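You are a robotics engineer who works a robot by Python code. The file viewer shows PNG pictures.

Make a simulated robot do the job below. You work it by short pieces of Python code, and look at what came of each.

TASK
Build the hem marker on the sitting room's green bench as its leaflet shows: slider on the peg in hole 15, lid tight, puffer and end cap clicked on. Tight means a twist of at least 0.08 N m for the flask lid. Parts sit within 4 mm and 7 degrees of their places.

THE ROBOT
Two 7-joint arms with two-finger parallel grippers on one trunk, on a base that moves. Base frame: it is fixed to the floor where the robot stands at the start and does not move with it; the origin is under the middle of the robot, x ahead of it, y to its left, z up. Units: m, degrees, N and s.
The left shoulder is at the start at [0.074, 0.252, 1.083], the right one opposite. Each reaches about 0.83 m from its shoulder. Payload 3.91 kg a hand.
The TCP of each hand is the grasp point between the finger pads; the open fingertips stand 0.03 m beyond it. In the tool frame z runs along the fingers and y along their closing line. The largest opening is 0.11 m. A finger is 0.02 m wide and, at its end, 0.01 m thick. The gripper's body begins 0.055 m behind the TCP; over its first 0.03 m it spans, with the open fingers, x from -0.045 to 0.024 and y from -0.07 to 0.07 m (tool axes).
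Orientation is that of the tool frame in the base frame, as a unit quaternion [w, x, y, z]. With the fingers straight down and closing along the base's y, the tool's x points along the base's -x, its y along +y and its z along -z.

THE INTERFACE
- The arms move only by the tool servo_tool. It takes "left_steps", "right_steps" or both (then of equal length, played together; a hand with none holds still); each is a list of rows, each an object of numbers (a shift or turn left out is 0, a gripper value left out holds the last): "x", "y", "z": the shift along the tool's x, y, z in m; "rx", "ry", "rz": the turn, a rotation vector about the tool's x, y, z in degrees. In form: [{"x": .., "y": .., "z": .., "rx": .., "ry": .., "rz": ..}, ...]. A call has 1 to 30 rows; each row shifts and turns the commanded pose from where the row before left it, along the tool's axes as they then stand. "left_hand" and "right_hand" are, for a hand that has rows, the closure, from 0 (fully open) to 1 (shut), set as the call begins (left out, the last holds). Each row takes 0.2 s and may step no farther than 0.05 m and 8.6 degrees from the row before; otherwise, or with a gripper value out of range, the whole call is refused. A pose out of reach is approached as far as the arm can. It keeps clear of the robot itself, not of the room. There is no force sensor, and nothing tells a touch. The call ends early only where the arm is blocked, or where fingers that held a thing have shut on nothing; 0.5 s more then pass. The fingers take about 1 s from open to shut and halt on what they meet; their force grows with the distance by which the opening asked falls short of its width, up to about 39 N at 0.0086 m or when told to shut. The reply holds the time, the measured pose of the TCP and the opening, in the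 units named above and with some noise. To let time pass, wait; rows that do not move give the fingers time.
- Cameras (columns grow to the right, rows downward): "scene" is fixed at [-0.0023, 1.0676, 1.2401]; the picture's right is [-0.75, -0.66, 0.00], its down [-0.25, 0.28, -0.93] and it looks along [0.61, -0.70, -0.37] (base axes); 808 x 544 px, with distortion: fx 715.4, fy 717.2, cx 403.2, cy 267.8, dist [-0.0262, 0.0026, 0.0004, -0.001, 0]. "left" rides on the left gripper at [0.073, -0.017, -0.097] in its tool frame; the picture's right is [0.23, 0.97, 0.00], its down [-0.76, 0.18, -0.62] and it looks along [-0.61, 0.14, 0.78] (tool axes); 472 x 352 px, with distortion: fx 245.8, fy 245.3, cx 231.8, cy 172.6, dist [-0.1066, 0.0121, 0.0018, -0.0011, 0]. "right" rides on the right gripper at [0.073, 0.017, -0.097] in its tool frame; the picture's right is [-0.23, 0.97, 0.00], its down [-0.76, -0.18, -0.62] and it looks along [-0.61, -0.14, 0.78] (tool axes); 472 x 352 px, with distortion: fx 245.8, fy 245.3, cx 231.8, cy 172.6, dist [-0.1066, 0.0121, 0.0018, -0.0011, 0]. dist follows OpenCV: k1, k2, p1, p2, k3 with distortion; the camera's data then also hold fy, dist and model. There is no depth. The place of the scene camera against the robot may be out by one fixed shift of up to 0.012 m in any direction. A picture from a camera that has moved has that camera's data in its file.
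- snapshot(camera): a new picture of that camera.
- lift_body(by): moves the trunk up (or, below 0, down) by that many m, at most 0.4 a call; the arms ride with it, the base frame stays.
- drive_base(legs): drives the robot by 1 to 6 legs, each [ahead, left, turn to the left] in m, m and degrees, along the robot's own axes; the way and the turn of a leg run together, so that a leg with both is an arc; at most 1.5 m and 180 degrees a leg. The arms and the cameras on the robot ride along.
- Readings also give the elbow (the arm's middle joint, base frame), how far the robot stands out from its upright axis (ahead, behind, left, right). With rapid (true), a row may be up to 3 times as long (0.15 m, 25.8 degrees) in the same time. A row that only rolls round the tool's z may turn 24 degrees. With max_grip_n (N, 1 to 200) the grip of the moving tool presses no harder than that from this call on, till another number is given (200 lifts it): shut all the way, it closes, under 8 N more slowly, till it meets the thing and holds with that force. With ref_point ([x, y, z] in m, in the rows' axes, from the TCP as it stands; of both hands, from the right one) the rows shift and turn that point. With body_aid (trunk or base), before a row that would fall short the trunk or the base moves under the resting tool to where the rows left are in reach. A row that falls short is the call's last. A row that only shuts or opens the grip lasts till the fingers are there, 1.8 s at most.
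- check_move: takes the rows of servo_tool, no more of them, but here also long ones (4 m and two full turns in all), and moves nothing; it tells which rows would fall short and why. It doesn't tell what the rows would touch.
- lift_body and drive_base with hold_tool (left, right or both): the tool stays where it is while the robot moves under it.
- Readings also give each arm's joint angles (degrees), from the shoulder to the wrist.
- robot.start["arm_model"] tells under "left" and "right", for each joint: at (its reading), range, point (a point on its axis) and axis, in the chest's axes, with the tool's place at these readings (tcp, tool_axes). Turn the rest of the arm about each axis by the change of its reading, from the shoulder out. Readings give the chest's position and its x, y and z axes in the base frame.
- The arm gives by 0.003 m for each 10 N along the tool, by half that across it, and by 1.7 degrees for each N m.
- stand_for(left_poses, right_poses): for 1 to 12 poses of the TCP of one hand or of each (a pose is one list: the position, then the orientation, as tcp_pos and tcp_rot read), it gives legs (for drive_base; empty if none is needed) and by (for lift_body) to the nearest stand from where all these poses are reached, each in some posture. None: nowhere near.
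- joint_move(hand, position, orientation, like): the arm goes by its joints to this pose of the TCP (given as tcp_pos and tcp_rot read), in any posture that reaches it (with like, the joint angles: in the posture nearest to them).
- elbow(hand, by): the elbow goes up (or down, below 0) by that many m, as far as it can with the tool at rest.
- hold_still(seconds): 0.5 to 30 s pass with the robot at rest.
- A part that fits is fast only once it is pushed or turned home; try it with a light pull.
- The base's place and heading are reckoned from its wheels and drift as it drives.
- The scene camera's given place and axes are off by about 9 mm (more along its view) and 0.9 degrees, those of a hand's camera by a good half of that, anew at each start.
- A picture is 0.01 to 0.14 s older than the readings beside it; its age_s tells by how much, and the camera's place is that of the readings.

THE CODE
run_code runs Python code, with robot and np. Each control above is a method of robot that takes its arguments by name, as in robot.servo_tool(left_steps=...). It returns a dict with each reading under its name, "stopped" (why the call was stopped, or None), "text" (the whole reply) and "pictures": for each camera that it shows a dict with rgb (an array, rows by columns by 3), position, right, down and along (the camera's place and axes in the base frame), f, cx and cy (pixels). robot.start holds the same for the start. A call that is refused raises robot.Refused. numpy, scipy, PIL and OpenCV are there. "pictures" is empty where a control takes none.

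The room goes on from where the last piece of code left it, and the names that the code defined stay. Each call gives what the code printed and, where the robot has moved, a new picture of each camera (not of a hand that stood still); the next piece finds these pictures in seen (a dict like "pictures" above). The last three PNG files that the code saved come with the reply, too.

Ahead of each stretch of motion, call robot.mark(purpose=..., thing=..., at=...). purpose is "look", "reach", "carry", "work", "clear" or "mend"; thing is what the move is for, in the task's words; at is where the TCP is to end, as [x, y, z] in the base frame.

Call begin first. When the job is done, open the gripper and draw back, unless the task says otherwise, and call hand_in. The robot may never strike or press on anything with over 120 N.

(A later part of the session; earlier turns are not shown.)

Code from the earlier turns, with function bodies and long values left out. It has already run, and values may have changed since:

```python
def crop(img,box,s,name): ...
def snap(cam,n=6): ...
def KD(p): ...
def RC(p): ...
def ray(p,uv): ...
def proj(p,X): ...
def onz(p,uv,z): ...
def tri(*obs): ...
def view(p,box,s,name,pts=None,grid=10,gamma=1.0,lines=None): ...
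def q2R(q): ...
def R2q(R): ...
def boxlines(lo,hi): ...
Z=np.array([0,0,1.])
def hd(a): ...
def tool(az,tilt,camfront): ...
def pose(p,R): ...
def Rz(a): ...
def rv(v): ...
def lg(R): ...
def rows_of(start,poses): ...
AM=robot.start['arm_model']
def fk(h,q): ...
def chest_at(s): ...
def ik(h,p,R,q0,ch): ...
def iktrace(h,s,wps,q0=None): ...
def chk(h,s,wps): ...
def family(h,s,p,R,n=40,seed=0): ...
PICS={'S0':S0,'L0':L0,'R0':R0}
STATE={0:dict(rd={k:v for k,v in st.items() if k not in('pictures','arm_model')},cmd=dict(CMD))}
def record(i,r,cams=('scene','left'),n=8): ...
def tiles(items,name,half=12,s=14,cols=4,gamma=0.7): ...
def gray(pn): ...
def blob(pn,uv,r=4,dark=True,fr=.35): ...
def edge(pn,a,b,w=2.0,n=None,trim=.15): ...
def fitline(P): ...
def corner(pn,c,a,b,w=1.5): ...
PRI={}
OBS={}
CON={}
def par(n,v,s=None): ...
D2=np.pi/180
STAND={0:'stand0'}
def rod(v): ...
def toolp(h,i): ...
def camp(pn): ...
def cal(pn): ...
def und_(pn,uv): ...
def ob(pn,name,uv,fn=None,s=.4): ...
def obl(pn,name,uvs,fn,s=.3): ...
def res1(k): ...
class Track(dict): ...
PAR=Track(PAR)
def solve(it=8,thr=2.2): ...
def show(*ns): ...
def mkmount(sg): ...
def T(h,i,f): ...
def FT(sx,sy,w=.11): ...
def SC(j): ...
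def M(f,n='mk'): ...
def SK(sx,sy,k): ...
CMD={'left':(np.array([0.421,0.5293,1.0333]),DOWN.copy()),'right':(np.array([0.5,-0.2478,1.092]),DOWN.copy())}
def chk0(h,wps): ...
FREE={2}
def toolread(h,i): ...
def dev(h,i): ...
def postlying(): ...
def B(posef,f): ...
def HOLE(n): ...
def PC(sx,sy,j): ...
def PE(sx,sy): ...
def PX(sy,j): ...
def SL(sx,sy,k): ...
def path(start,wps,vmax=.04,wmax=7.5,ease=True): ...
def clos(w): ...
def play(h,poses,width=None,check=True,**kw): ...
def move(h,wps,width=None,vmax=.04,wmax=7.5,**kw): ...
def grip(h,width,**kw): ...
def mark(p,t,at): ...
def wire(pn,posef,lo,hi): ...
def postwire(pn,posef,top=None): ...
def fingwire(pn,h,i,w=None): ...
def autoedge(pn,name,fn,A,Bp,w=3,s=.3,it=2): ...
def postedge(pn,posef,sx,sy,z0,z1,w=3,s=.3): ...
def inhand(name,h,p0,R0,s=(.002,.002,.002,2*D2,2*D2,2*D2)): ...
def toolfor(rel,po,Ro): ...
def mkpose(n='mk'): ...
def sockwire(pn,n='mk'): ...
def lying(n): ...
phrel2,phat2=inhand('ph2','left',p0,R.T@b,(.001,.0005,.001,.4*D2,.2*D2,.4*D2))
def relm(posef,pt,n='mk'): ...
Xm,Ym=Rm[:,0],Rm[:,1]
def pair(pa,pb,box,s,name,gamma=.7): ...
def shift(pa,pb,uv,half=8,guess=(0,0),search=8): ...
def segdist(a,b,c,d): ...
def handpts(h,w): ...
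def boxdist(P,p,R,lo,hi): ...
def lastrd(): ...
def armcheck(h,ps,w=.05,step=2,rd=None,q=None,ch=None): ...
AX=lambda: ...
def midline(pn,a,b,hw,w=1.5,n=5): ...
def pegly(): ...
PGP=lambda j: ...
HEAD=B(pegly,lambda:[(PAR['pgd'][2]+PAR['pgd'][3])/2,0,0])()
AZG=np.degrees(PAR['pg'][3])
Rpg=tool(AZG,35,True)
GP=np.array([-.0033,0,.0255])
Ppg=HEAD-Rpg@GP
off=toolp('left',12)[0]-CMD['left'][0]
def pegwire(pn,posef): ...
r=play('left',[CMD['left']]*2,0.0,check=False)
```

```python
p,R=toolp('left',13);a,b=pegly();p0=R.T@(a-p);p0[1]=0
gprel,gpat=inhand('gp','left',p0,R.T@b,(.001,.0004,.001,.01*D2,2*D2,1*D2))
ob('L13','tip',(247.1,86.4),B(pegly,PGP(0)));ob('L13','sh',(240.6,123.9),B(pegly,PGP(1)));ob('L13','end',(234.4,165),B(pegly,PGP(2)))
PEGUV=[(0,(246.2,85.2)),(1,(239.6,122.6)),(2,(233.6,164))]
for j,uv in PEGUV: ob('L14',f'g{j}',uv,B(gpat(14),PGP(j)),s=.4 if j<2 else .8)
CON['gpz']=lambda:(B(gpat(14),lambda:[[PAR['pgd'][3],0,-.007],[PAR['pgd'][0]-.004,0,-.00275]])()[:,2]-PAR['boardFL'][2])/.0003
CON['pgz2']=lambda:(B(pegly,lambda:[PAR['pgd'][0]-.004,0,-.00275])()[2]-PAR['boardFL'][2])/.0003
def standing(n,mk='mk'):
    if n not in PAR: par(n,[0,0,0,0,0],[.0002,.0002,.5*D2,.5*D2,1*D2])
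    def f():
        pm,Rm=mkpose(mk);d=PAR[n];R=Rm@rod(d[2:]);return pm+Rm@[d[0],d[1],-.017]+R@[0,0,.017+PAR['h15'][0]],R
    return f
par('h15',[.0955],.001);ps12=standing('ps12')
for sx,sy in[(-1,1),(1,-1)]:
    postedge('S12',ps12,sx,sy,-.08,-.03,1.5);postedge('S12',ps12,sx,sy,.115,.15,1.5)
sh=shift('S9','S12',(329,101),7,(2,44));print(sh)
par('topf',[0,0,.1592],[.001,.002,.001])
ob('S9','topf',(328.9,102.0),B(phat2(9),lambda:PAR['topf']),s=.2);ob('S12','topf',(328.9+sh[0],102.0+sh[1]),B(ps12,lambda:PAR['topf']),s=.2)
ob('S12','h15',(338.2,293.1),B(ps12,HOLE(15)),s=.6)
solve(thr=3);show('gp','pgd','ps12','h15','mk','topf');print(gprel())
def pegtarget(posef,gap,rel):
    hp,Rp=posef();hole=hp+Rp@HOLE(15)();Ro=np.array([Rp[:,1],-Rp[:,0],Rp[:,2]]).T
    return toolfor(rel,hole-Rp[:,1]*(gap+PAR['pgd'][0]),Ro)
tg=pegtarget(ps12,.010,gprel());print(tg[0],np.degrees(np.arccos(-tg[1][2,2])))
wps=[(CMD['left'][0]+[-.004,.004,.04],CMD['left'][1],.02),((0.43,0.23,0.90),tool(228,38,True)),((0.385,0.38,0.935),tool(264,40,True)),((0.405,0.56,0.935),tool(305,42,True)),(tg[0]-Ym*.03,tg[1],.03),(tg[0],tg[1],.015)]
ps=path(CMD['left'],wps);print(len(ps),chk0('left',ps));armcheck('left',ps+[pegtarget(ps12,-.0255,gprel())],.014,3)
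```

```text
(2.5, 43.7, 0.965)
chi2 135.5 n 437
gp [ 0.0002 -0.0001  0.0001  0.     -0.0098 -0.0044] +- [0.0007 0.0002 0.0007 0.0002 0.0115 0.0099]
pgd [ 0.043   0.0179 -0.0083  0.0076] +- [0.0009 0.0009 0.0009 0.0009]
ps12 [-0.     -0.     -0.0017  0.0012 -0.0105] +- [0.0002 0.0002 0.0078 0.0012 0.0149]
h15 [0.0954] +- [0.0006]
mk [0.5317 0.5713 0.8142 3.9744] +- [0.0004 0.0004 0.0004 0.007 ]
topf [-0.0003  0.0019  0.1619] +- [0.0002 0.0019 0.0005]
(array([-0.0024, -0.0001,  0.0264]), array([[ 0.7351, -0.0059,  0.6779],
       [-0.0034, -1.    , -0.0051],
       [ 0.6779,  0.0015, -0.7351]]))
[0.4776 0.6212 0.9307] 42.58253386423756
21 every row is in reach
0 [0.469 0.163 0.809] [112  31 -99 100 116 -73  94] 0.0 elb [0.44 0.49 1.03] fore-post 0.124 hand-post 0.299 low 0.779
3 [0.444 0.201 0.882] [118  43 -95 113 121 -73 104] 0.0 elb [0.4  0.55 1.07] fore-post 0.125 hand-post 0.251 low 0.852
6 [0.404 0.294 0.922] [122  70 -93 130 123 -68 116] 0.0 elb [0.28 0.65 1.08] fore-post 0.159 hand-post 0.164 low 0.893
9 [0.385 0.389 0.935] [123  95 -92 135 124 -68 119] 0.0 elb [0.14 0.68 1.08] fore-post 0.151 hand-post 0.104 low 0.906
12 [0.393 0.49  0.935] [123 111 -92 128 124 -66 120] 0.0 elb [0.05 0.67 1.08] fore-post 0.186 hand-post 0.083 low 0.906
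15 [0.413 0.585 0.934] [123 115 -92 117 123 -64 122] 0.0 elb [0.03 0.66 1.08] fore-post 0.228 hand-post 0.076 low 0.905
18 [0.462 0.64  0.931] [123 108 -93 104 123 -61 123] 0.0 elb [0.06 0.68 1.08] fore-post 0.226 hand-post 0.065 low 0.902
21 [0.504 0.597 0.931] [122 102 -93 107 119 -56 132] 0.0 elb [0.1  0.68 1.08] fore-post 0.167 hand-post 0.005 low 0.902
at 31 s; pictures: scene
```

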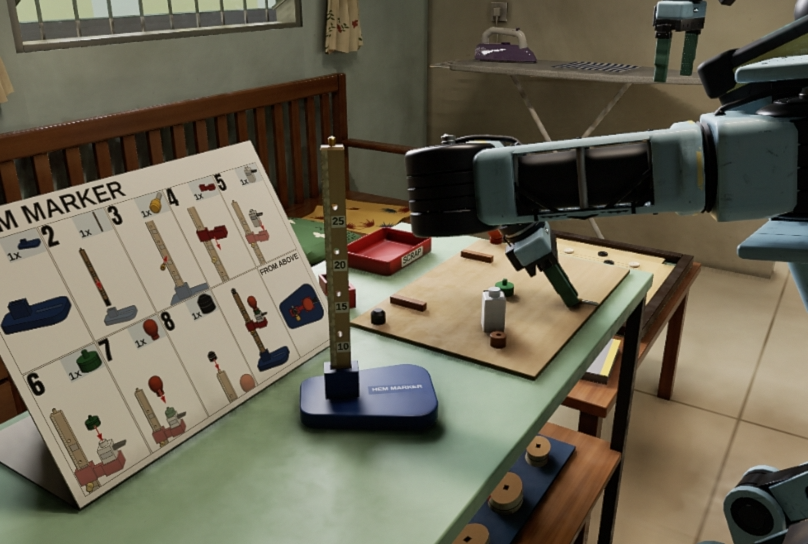

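```python
fin=pegtarget(ps12,-.0255,gprel());HP=handpts('left',.014)[-60:];pm,Rm=mkpose()
print('camera-post',boxdist(fin[0]+HP@fin[1].T,pm,Rm,(-.012,-.005,0),(.012,.005,.262)))
tg=pegtarget(ps12,.008,gprel());wps[-2:]=[(tg[0]-Ym*.03,tg[1],.03),(tg[0],tg[1],.015)]
mark('carry','peg',fin[0])
r=move('left',wps)
record(15,r);FREE.add(15);dev('left',15)
def circ(pn,posef,c,ax,rad):
    p,R=posef();t=np.linspace(0,2*np.pi,33);E=np.eye(3);a,b=[E[i] for i in range(3) if i!=ax]
    return [proj(cal(pn),p+(np.array(c)+rad*(np.outer(np.cos(t),a)+np.outer(np.sin(t),b)))@R.T)]
L=pegwire('L15',gpat(15))+postwire('L15',ps12,.05)+sum([circ('L15',ps12,HOLE(n)(),1,.0033) for n in(10,15,20)],[])
view(PICS['L15'],(190,0,320,175),7,'a.png',lines=L+sockwire('L15'),gamma=.6)
view(PICS['L15'],(215,45,285,125),14,'b.png',gamma=.6,grid=5)
```

```text
camera-post 0.02286930600586753
tcp-cmd mm [ 1.4  1.7 -0.5] deg [ 0.16  0.02 -0.19] | cam [ 1.2 -0.9  1.2] [-0.03 -0.15 -0.1 ] | w 0.0121 q [120.0, 105.5, -91.4, 105.7, 122.3, -58.1, 126.7] stopped None
at 36 s; pictures: scene, left, a.png, b.png
```

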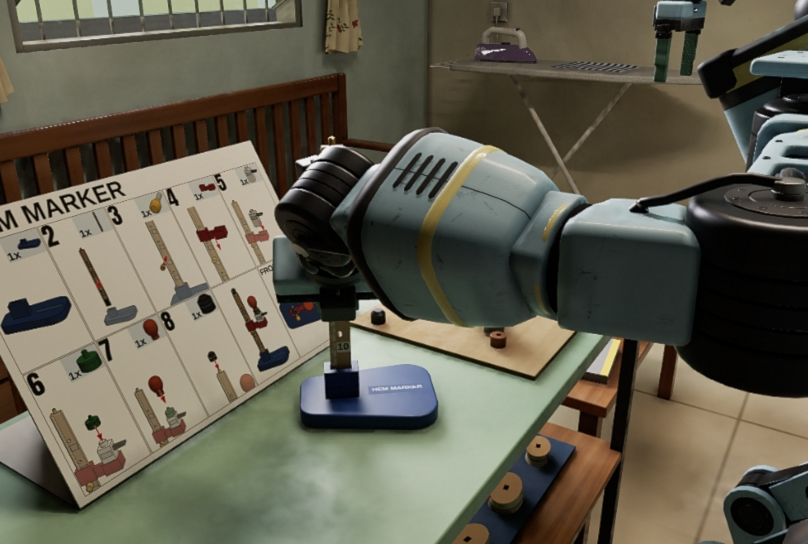

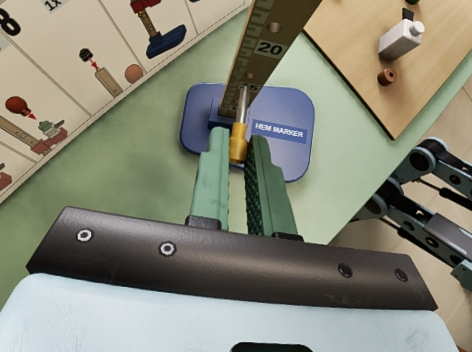

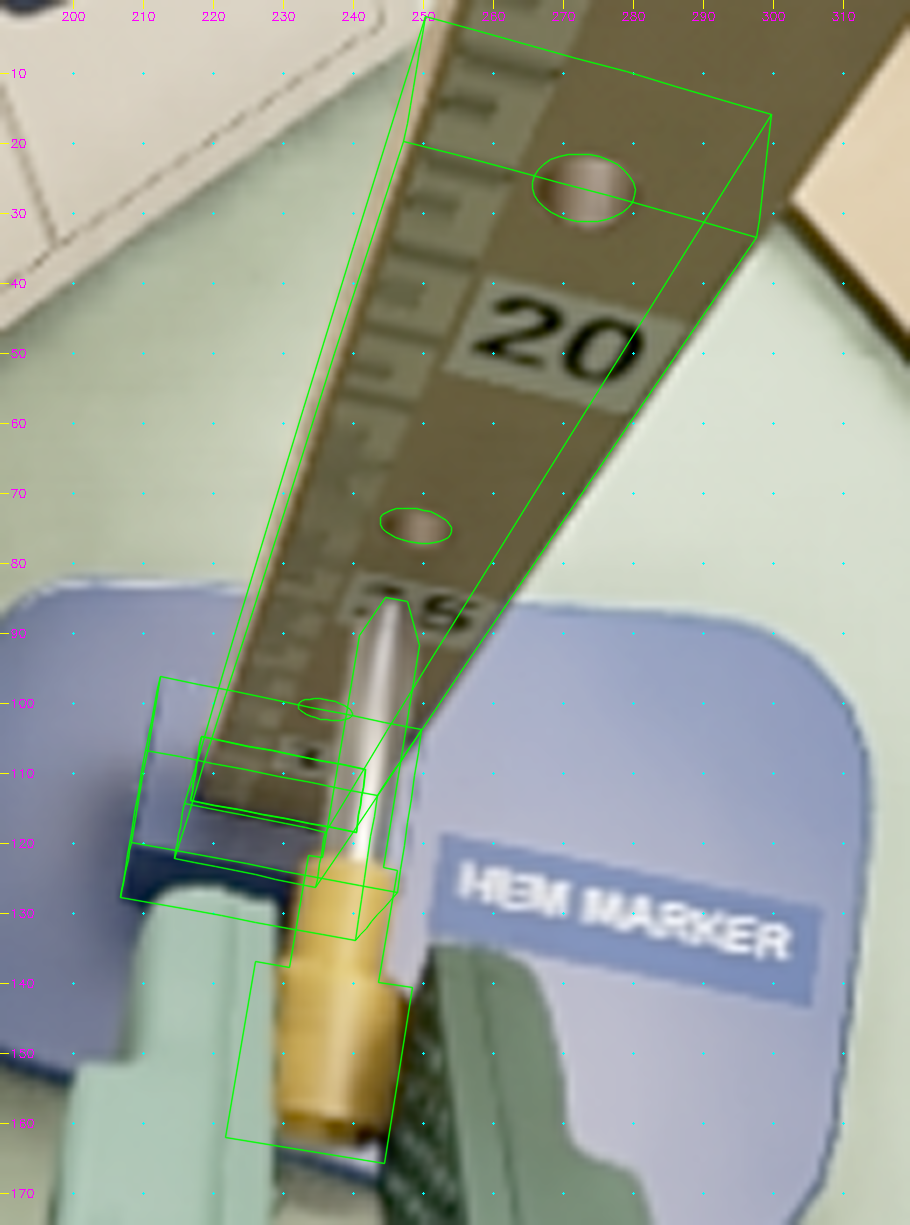

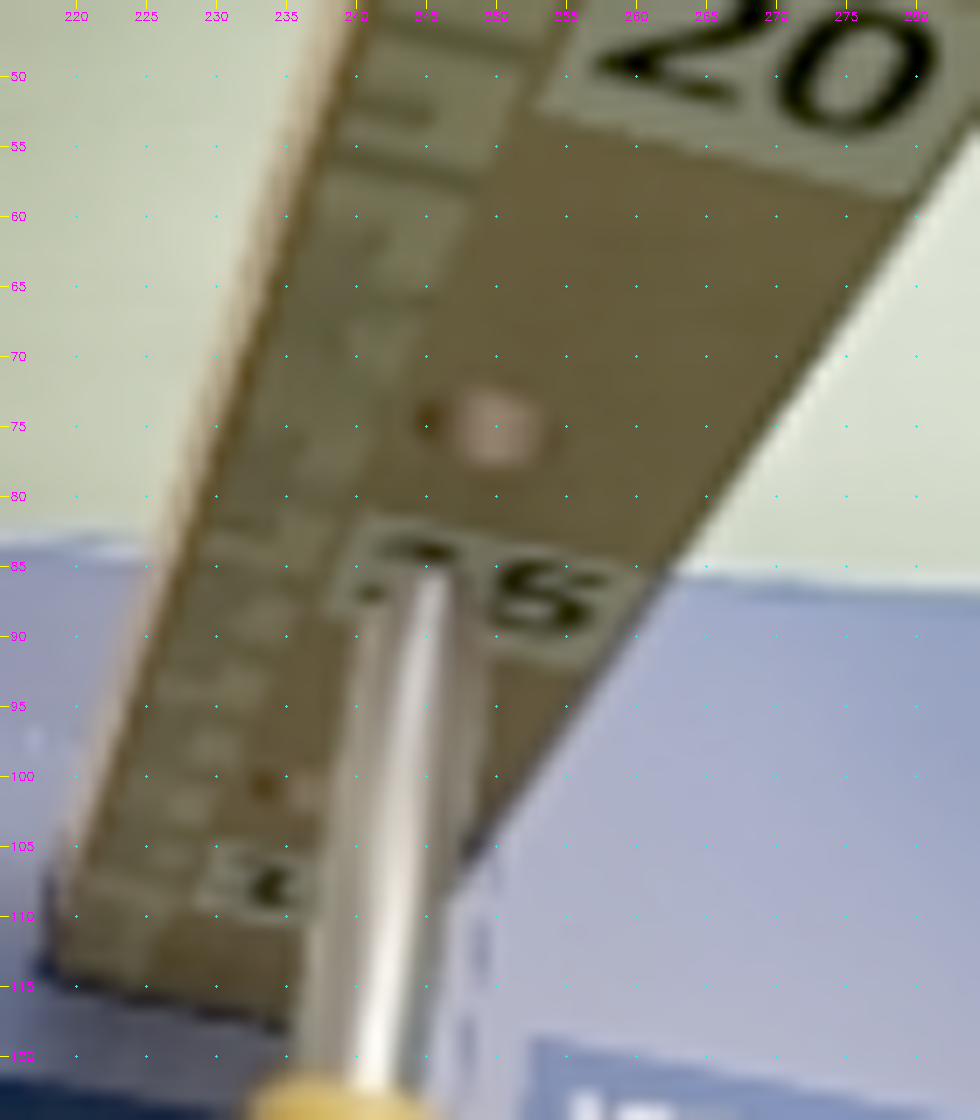

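```python
for n,uv in[(20,(273.2,26.9)),(15,(249.3,75.1))]: ob('L15',f'p{n}',uv,B(ps12,HOLE(n)),s=.3)
postedge('L15',ps12,1,-1,-.03,.045,1.5)
par('lb',[.028,.088,.008],.004)
def LB(ix,sy): return lambda:[PAR['lb'][ix],sy*PAR['lb'][2],-PAR['sk'][4]]
for pn,d in {'L15':{(0,1):(252.5,118.5),(1,1):(307,129.3),(1,-1):(305.3,143.3)},'S0':{(0,1):(367.5,385.8),(0,-1):(368.4,394.3)},'L9':{(0,1):(231.7,224.8)}}.items():
    for k,uv in d.items(): ob(pn,'lb'+str(k),uv,M(LB(*k)),s=.4)
ob('L15','brown',blob('L15',proj(cal('L15'),PAR['brown'])[0],3.5),s=.4)
solve(thr=3);show('ps12','h15','mk','lb','nleft15')
def relto(fa,pt,fb):
    p,R=fa();q,Q=fb();return Q.T@(p+R@np.array(pt)-q),Q.T@R
tip,Rr=relto(gpat(15),PGP(0)(),ps12);print(tip*1000,Rr[:,0])
hp,Rp=ps12();p,R=CMD['left'];p=p-Rp[:,0]*tip[0]-Rp[:,2]*tip[2];gap=-tip[1]-PAR['pd'][1];print('gap',gap)
PIN0=p+Rp[:,1]*gap;YP=Rp[:,1].copy()
r=play('left',[(PIN0+YP*d,R) for d in(-.005,-.002,0,.002,.004,.006)])
record(16,r);dev('left',16)
print('post top',shift('S15','S16',(331,139),3,search=5),'base',shift('S15','S16',(397,389),10),'peg',shift('L15','L16',(238,130),8))
view(PICS['L16'],(190,0,320,175),7,'a.png',lines=postwire('L16',ps12,.05)+sum([circ('L16',ps12,HOLE(n)(),1,.0033) for n in(15,20)],[]),gamma=.6)
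```

```text
chi2 138.2 n 457
ps12 [-0.     -0.     -0.0015  0.001  -0.0131] +- [0.0002 0.0002 0.004  0.0012 0.0133]
h15 [0.0953] +- [0.0005]
mk [0.5315 0.5713 0.8142 3.9765] +- [0.0003 0.0003 0.0004 0.0043]
lb [0.031  0.1003 0.0088] +- [0.0003 0.0005 0.0002]
nleft15 [ 0.0002  0.0001 -0.      0.0003  0.0002  0.0006] +- [0.0004 0.0004 0.0004 0.0014 0.0015 0.0015]
[ -0.9652 -12.1518   0.2255] [0.0013 1.     0.    ]
gap 0.007354178624667318
tcp-cmd mm [1.4 0.4 0.1] deg [-0.07 -0.16 -0.14] | cam [ 1.8 -1.   0.3] [-0.09 -0.29 -0.12] | w 0.0121 q [123.2, 104.1, -94.2, 106.4, 120.3, -57.4, 129.2] stopped None
post top (-0.3, -0.5, 0.901) base (0.0, 0.0, 1.0) peg (-0.1, 0.1, 0.911)
at 37 s; pictures: scene, left, a.png
```

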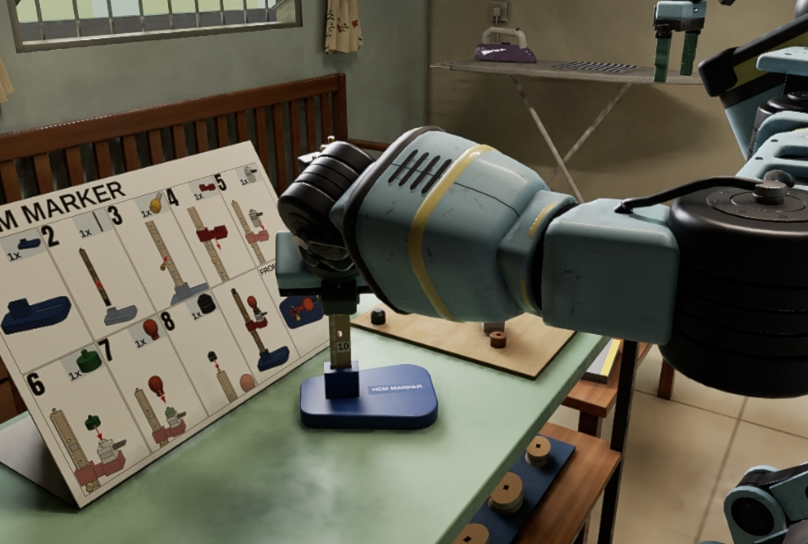

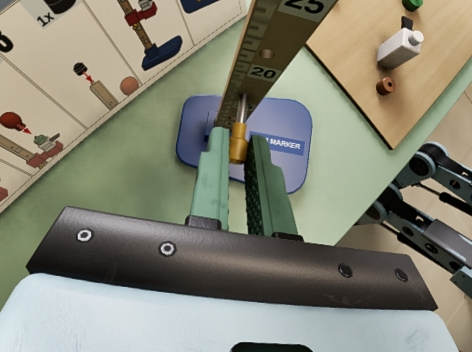

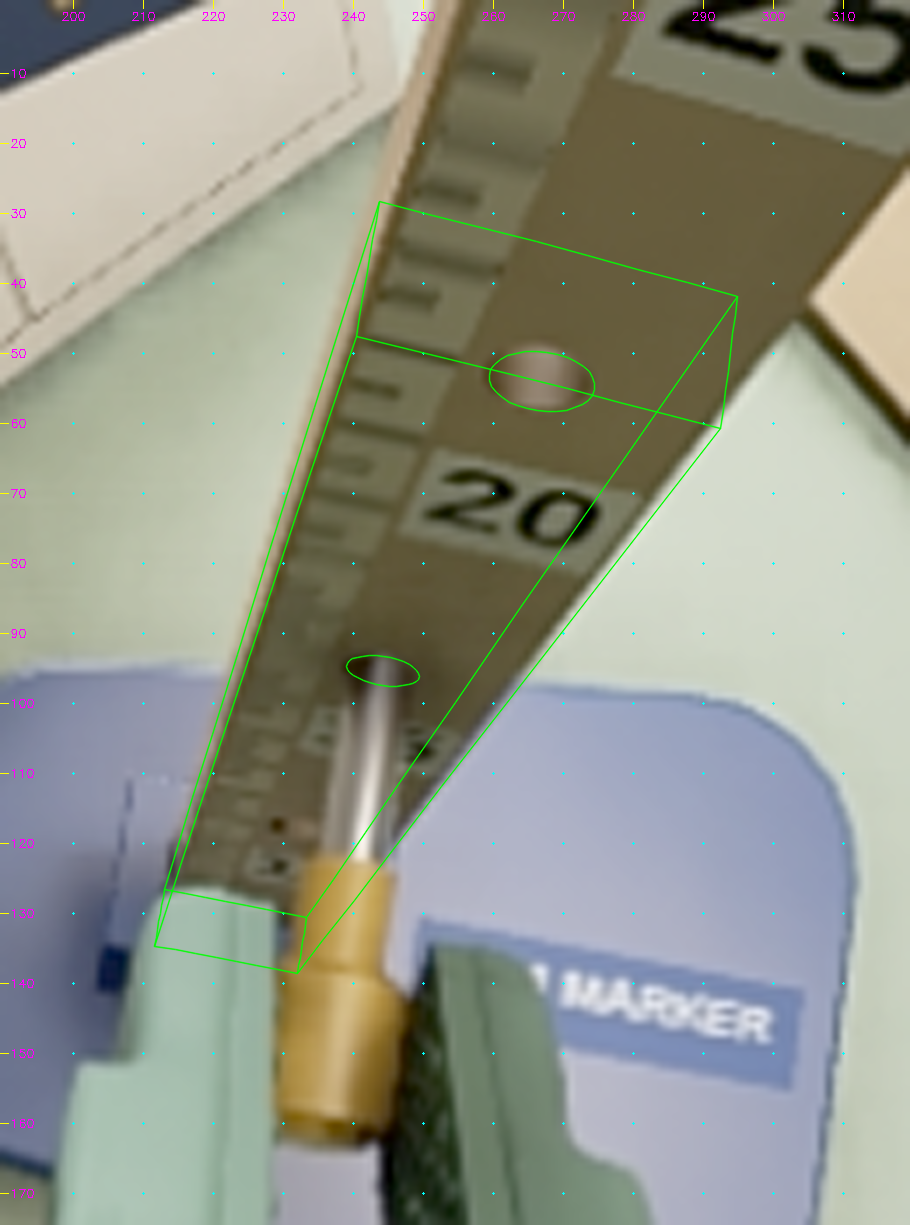

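```python
R=CMD['left'][1]
mark('work','peg',PIN0+YP*.0258)
r=play('left',[(PIN0+YP*d,R) for d in(.009,.013,.017,.021,.024,.0258)])
record(17,r);dev('left',17)
print('base',shift('S15','S17',(397,389),10),'post10',shift('S15','S17',(342,346),6),'peg',shift('L15','L17',(238,150),8))
view(PICS['L17'],(190,10,320,185),7,'a.png',lines=postwire('L17',ps12,.1)+sum([circ('L17',ps12,HOLE(n)(),1,.0033) for n in(15,20,25)],[]),gamma=.6)
view(PICS['L17'],(210,95,280,175),12,'b.png',gamma=.6,grid=5)
```

```text
tcp-cmd mm [ 1.7 -0.1 -0.3] deg [-0.01 -0.3  -0.08] | cam [ 1.1 -2.1 -0.3] [-0.08 -0.26 -0.02] | w 0.0121 q [122.4, 101.7, -93.8, 106.9, 119.0, -55.4, 131.9] stopped None
base (0.0, 0.0, 1.0) post10 (0.2, -0.4, 0.937) peg (0.8, 0.4, 0.952)
at 39 s; pictures: scene, left, a.png, b.png
```

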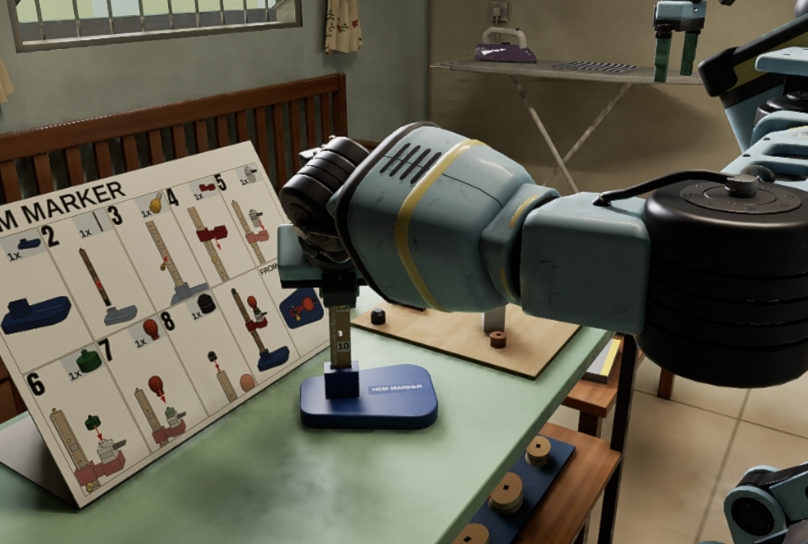

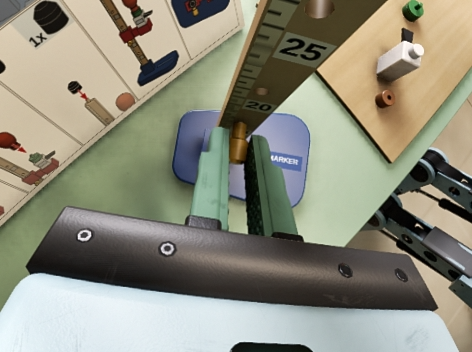

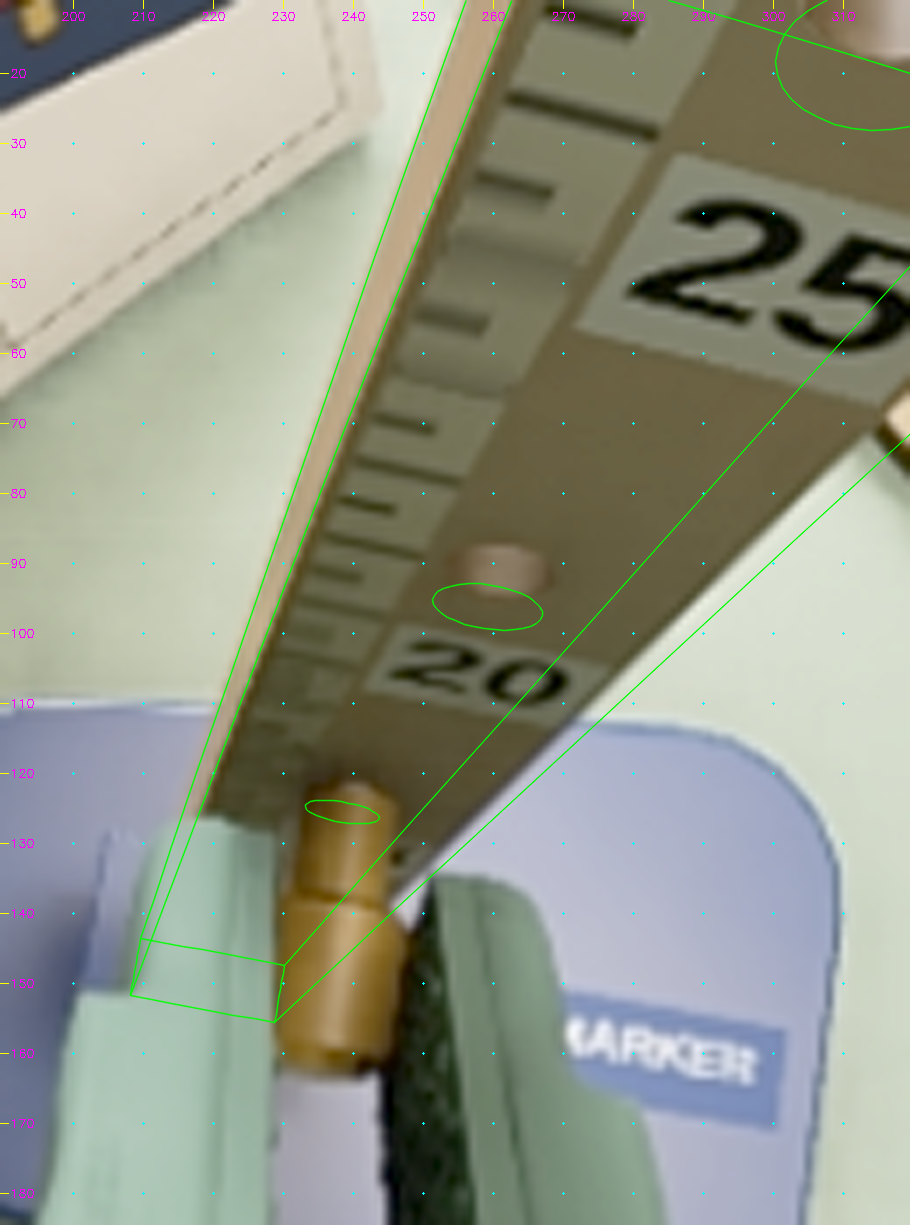

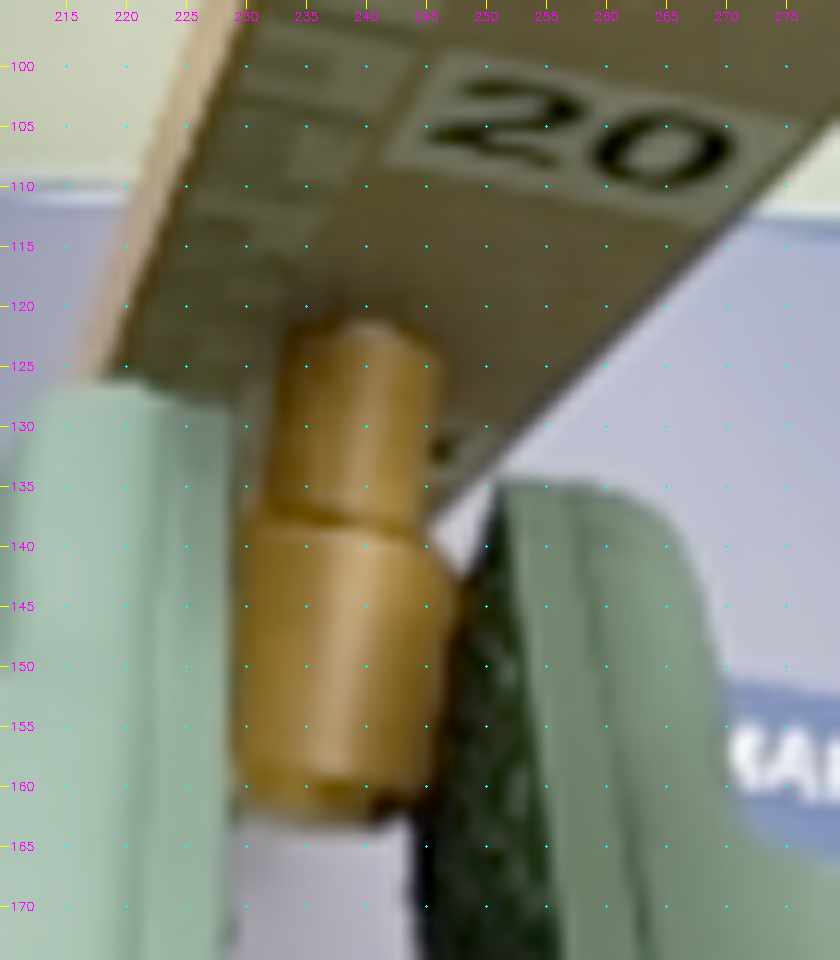

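```python
ps17=standing('ps17');PRI['ps17'][1][2]=2*D2;toolp('left',17)
ob('L17','p20',(260.8,90.7),B(ps17,HOLE(20)),s=.3)
ob('L17','lb11',(301.8,156.3),M(LB(1,1)));ob('L17','lb1-',(300.3,171),M(LB(1,-1)));ob('L17','brown',blob('L17',proj(cal('L17'),PAR['brown'])[0],3.5),s=.4)
solve(thr=3);postedge('L17',ps17,1,-1,.0,.08,2);solve(thr=3);show('ps17','nleft17')
sh,Rr=relto(gpat(17),PGP(1)(),ps17);print('shoulder in post frame mm',sh*1000,'face',-PAR['pd'][1]*1000,Rr[:,0])
view(PICS['L17'],(190,0,350,185),6,'a.png',lines=postwire('L17',ps17,.1)+sum([circ('L17',ps17,HOLE(n)(),1,.0033) for n in(15,20,25)],[]),gamma=.6)
```

```text
chi2 139.0 n 465
chi2 139.7 n 467
ps17 [ 0.      0.     -0.0145  0.0041 -0.0068] +- [0.0002 0.0002 0.0036 0.0029 0.0143]
nleft17 [-0.0003  0.     -0.0001 -0.0008 -0.0004  0.    ] +- [0.0004 0.0004 0.0004 0.0015 0.0016 0.0016]
shoulder in post frame mm [ 0.5461 -4.5641 -0.582 ] face -4.795488201456684 [0.0074 0.9998 0.0166]
at 39 s; pictures: a.png
```

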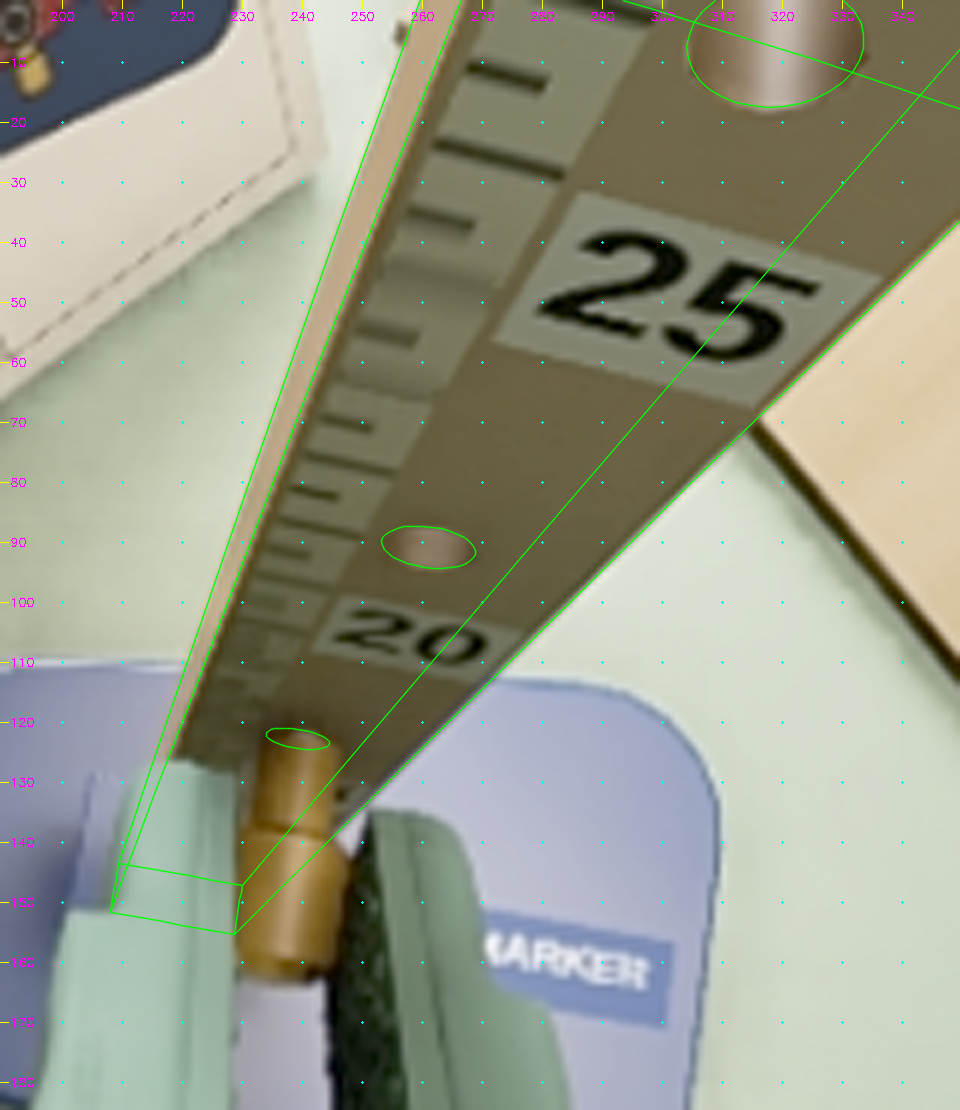

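```python
print('lid',tri((cal('S0'),(504.3,279.3)),(cal('L3'),(449.3,159.3)),(cal('L5'),(375,21.8)),(cal('L9'),(365,101.3))))
print('puffer',tri((cal('S5'),(495.9,223.8)),(cal('L9'),(364,34))))
print('cap',tri((cal('S5'),(377.6,309.7)),(cal('L2'),(221.3,141.7)),(cal('L5'),(186,144.7))))
print('nozzle',tri((cal('L1'),(44,104.8)),(cal('L2'),(334,90.5)),(cal('L5'),(335.5,115.4))),PAR['neck'])
cup=M(lambda:[.06,0,0])()[:2]
WR=[('sl',(0.7874,0.3415,0.772),154.6,22),('top',(*cup,1.10),47.8,22),('down',(*cup,.925),47.8,22),('flask',(0.504,0.30,0.805),122,25),('lid',(0.565,0.185,0.777),120,30),('l0',(*cup,.98),138,30),('l1',(*cup,.98),-12,30),('puf',(0.715,-0.01,0.81),30,20),('cap',(0.645,0.39,0.777),80,20),('capp',(0.53,0.57,1.09),70,20)]
WP=[(np.array(p)-tool(a,t,False)[:,2]*.022,tool(a,t,False)) for n,p,a,t in WR]
print(robot.stand_for(right_poses=[pose(*w) for w in WP])['text'])
rg=np.array(AM['right']['range'])
def best(h,s,p,R):
    o=[]
    for q0 in [(130,40,-80,100,100,-85,0),(110,40,-100,100,110,-70,0),(145,35,-90,100,120,-85,0),(80,45,-50,110,100,-80,0)]:
        q,e=ik(h,p,R,np.array(q0,float),chest_at(s))
        if e<.5:o.append((min(np.min(q-rg[:,0]),np.min(rg[:,1]-q)),q))
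    return max(o,key=lambda a:a[0]) if o else (-1,None)
for s in [(0.06,0.2,45),(0.06,0.2,55),(0.05,0.25,40),(0.05,0.25,50),(0.04,0.3,35),(0.03,0.22,55),(0.03,0.27,45)]:
    print(s,[(w[0],round(best('right',s,*p)[0])) for w,p in zip(WR,WP)])
```

```text
lid (array([0.5593, 0.1873, 0.7912]), [0.0002, 0.0006, 0.0003, 0.0006])
puffer (array([0.698 , 0.0069, 0.8075]), [0.0012, 0.0012])
cap (array([0.6413, 0.3909, 0.787 ]), [0.0002, 0.0006, 0.0005])
nozzle (array([0.5337, 0.267 , 0.8065]), [0.0003, 0.0003, 0.0003]) [0.5041 0.3    0.8287]
legs: [[0.0, 0.075, 0.0], [0.0, 0.0, 60.0]]
by: 0.0
(0.06, 0.2, 45) [('sl', 28), ('top', 20), ('down', 35), ('flask', 11), ('lid', 19), ('l0', 41), ('l1', 18), ('puf', 27), ('cap', 38), ('capp', 25)]
(0.06, 0.2, 55) [('sl', 33), ('top', 16), ('down', 25), ('flask', 5), ('lid', 16), ('l0', 39), ('l1', 15), ('puf', 16), ('cap', 29), ('capp', 21)]
(0.05, 0.25, 40) [('sl', 25), ('top', 20), ('down', 31), ('flask', 13), ('lid', 24), ('l0', 41), ('l1', 18), ('puf', 34), ('cap', 38), ('capp', 25)]
(0.05, 0.25, 50) [('sl', 31), ('top', 16), ('down', 21), ('flask', 6), ('lid', 20), ('l0', 36), ('l1', 15), ('puf', 20), ('cap', 30), ('capp', 22)]
(0.04, 0.3, 35) [('sl', -1), ('top', 21), ('down', 27), ('flask', 15), ('lid', 29), ('l0', 40), ('l1', 17), ('puf', 41), ('cap', 40), ('capp', 25)]
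(0.03, 0.22, 55) [('sl', 29), ('top', 17), ('down', 23), ('flask', 9), ('lid', 22), ('l0', 39), ('l1', 17), ('puf', 18), ('cap', 33), ('capp', 22)]
(0.03, 0.27, 45) [('sl', 26), ('top', 18), ('down', 24), ('flask', 12), ('lid', 26), ('l0', 40), ('l1', 17), ('puf', 29), ('cap', 36), ('capp', 23)]
at 39 s; pictures: scene
```

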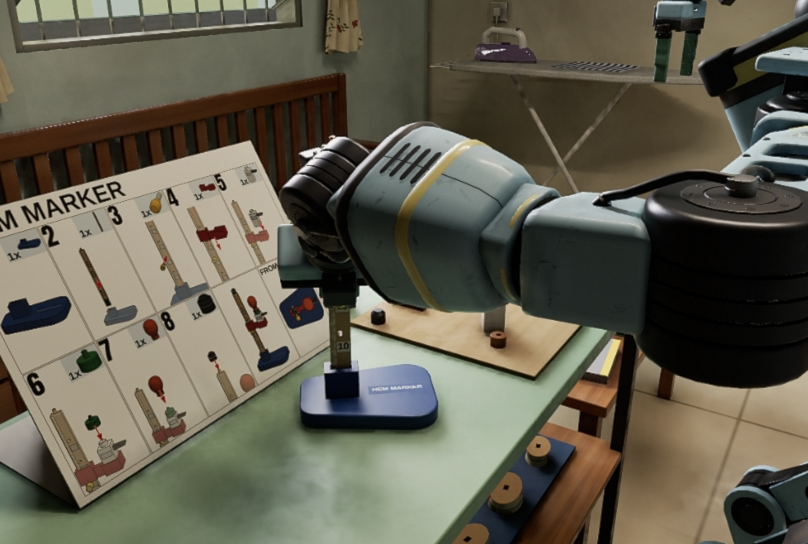

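```python
print('lamp',onz(cal('L5'),(416,203),0),'mop',onz(cal('L2'),(418,203),0),'chair',onz(cal('L2'),(440,270),0.4))
p,R=CMD['left']
mark('clear','peg',p-Ym*.055+Z*.015)
r=grip('left',.04)
r=move('left',[(p-Ym*.02+Z*.004,R,.012),(p-Ym*.055+Z*.015,R,.025)])
record(18,r);FREE.add(18);dev('left',18)
view(PICS['L18'],(190,0,330,130),8,'a.png',gamma=.6,lines=postwire('L18',ps12,.01))
```

```text
lamp [-1.0317  0.6993  0.    ] mop [-1.0885  1.6152  0.    ] chair [-1.6491  2.1321  0.4   ]
tcp-cmd mm [-0.9 -1.8 -1. ] deg [-0.01 -0.3  -0.08] | cam [-1.3 -1.1 -1.5] [-0.13 -0.32 -0.12] | w 0.04 q [122.6, 108.6, -91.2, 105.9, 122.8, -61.9, 125.5] stopped None
at 41 s; pictures: scene, left, a.png
```

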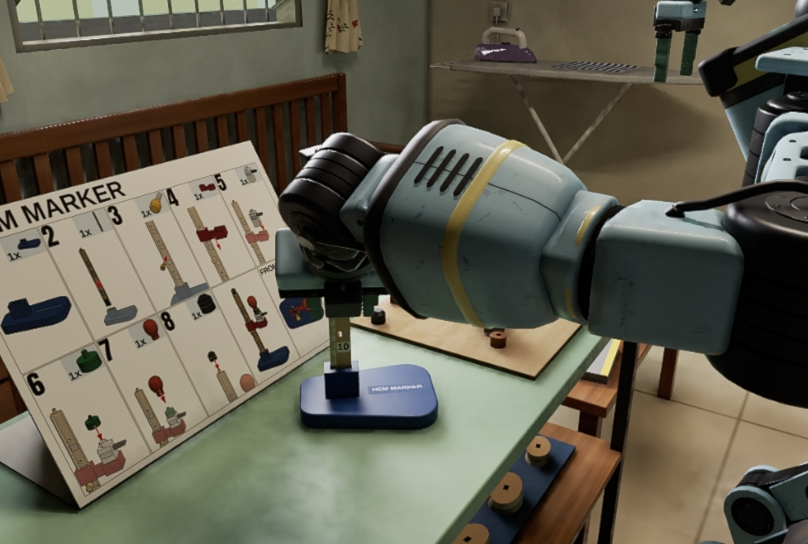

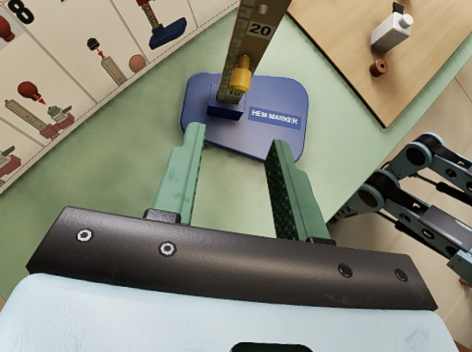

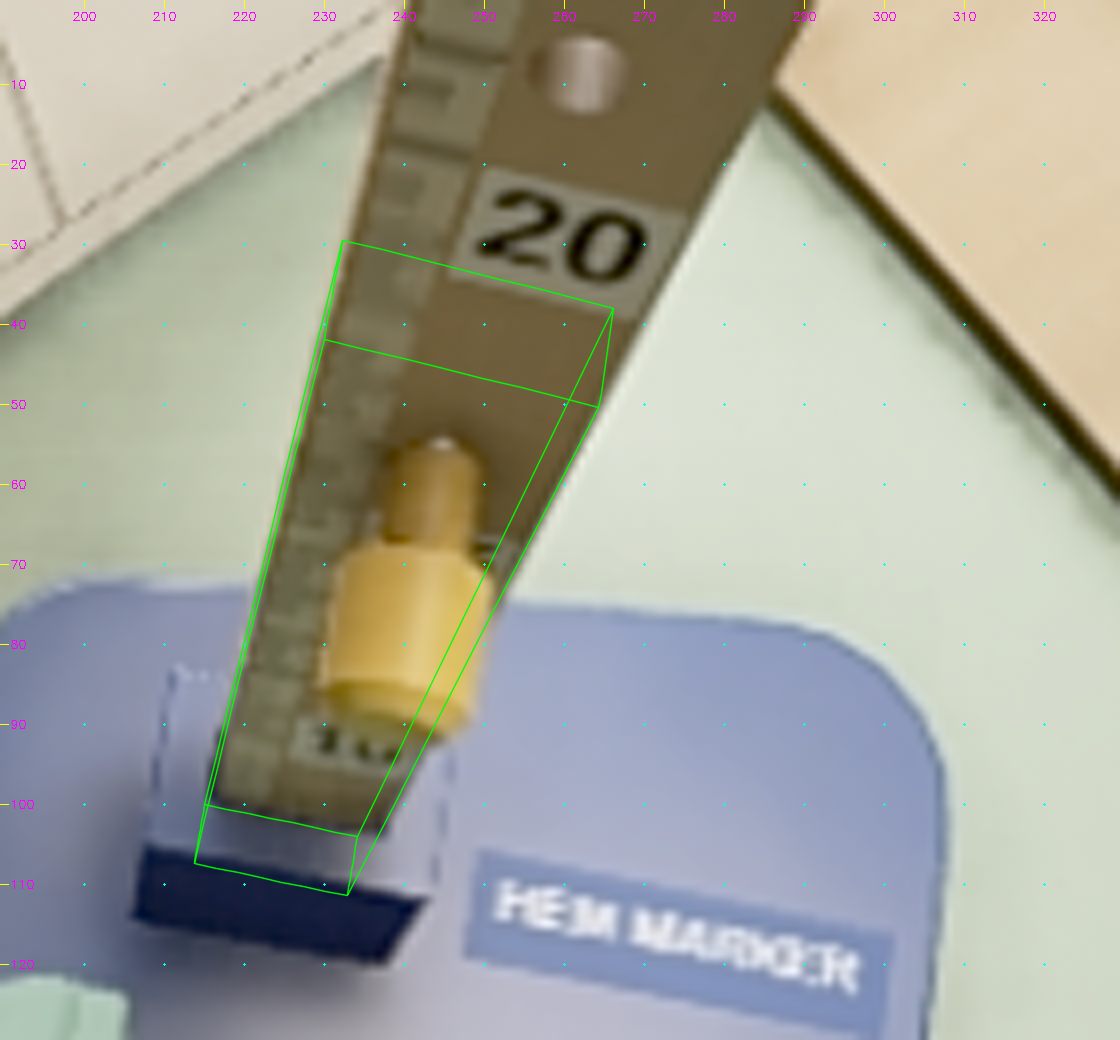

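```python
rd=lastrd();b0=np.array(rd['robot x, y, heading']);print(b0)
th=46-b0[2];d=Rz(-b0[2]-th/2)@np.array([0.048-b0[0],0.21-b0[1],0])/np.sinc(th/360);print(d)
mark('reach','slider',WP[0][0])
r=robot.drive_base(legs=[[float(d[0]),float(d[1]),float(th)]]);print(r['text'])
record(19,r,('scene','left','right'))
for h in('left','right'): CMD[h]=toolread(h,19)
STATE[19]['cmd']=dict(CMD)
par('stand2',np.zeros(3),[.008,.008,1.5*D2])
for i in range(19,200): STAND[i]='stand2'
LM=['boardFL','boardNL','boardNR','leafBR','brown','sleeve','neck']
view(PICS['R19'],(0,0,472,260),3,'a.png',grid=20,pts=proj(cal('R19'),[PAR[k] for k in LM]+[PAR['mk'][:3]]))
view(PICS['S19'],(300,0,460,330),4,'b.png',lines=fingwire('S19','right',19),gamma=.6,grid=20)
```

```text
[ 0.0622  0.0947 -0.1   ]
[0.0328 0.1148 0.    ]
time: 43.6
left_tcp_pos: [-0.0419, 0.8673, 0.9444]
left_tcp_rot: [-0.009, 0.931, 0.01, 0.365]
left_grip_width: 0.04
left_joint angles: [122.5, 108.6, -91.2, 105.8, 122.8, -61.9, 125.6]
left_elbow: [-0.3575, 0.6192, 1.0827]
right_tcp_pos: [0.6036, 0.2693, 1.0934]
right_tcp_rot: [0.0, -0.379, 0.926, 0.0]
right_grip_width: 0.1099
right_joint angles: [7.1, 125.0, 40.6, 108.4, 123.7, -90.4, 37.8]
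right_elbow: [0.5358, -0.0329, 1.2624]
trunk travel left (down, up): [-0.348, 0.166]
robot x, y, heading: [0.0501, 0.2115, 44.5]
stands out: [0.488, 0.307, 0.692, 0.595]
chest position: [0.0916, 0.2489, 1.095]
chest axes: [[0.6111, 0.6027, -0.5131], [-0.7019, 0.7122, 0.0005], [0.3658, 0.3598, 0.8583]]
at 44 s; pictures: scene, right, left, a.png, b.png
```

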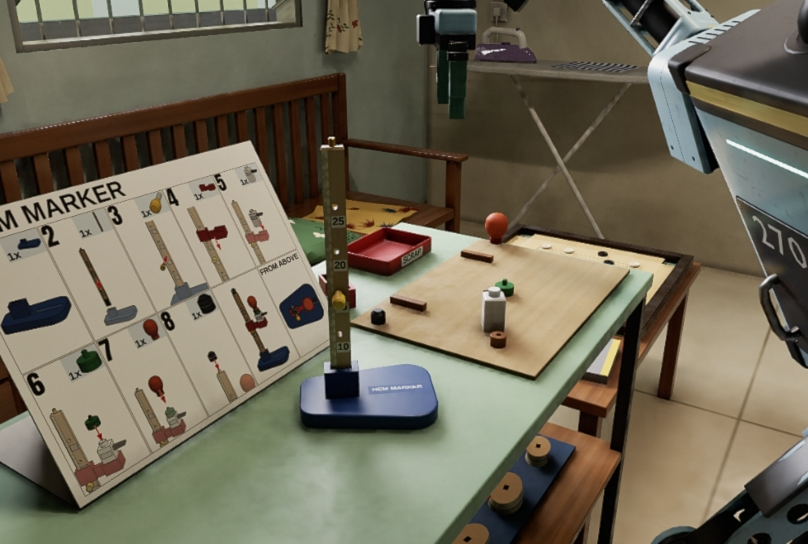

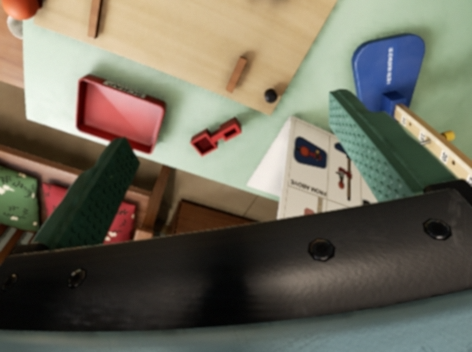

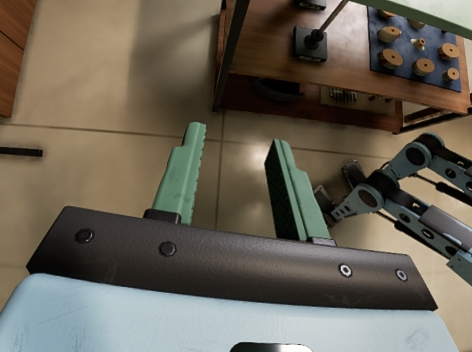

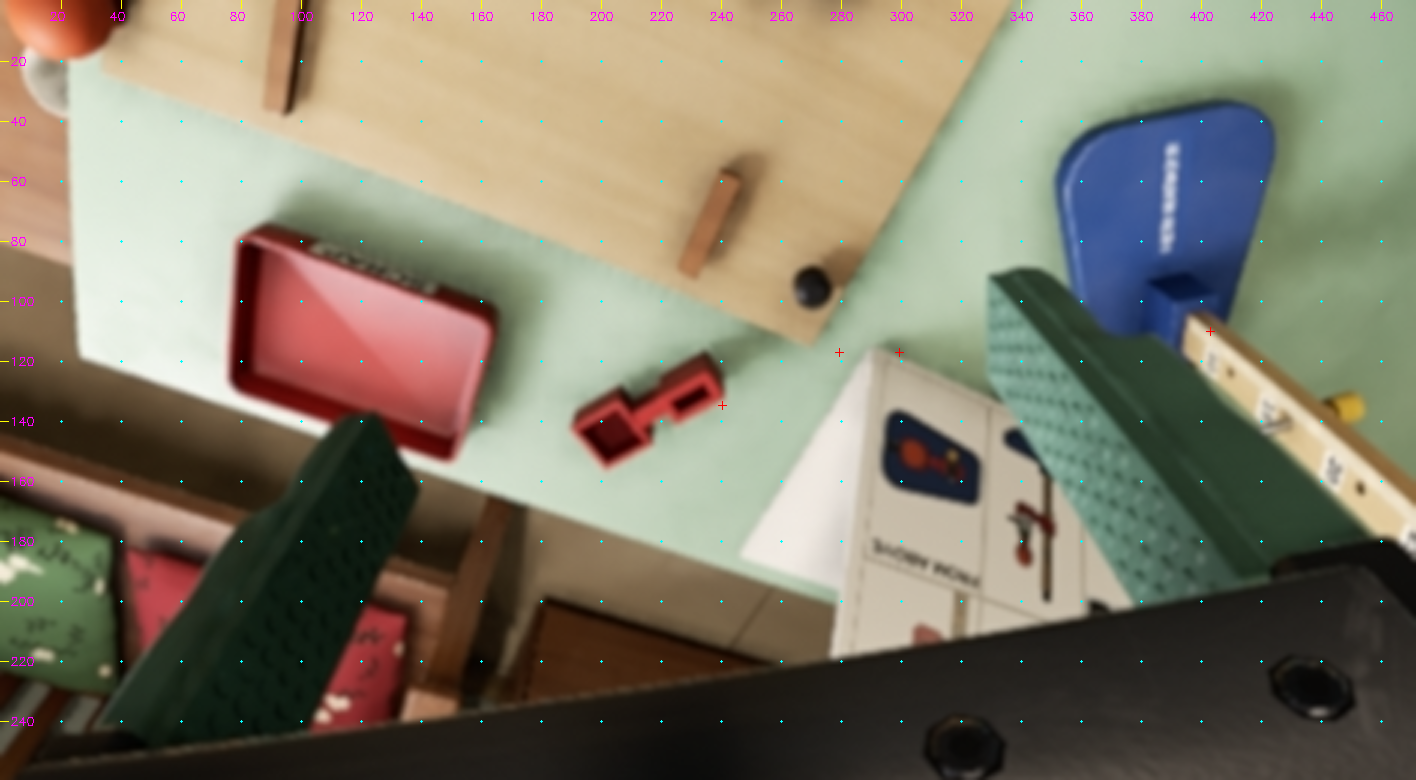

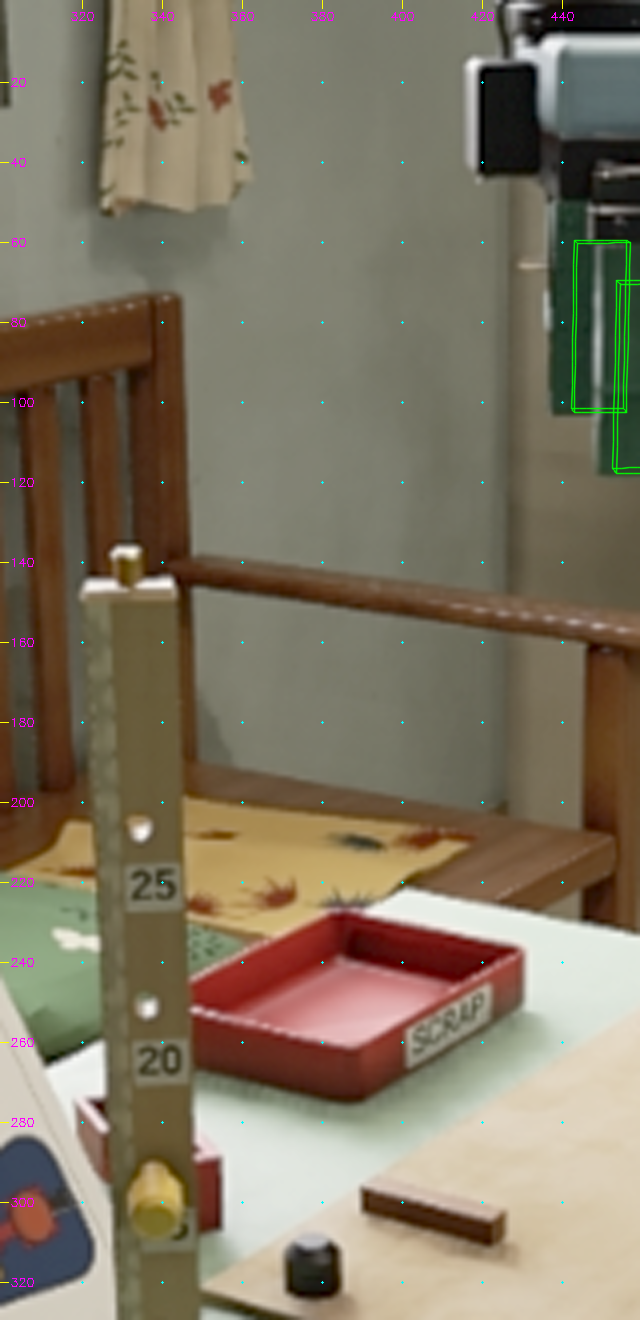

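```python
it=[('R19',(124,137.5),'f+-'),('R19',(139.5,162),'f--'),('R19',(329,91.5),'f++'),('R19',(329,124),'f-+'),('R19',(8,281),'s0'),('R19',(77,278),'s1'),('R19',(321,249.5),'s2'),('R19',(436.5,228.7),'s3'),('S19',(443,99),'f'),('S19',(456,112),'f'),('R19',(271,115),'FL'),('R19',(290,115),'leaf')]
tiles(it,'a.png',half=16,s=11,gamma=.5)
view(PICS['R19'],(340,30,472,190),8,'b.png',gamma=.6)
view(PICS['R19'],(180,80,300,165),10,'c.png',gamma=.6)
```

```text
at 44 s; pictures: a.png, b.png, c.png
```

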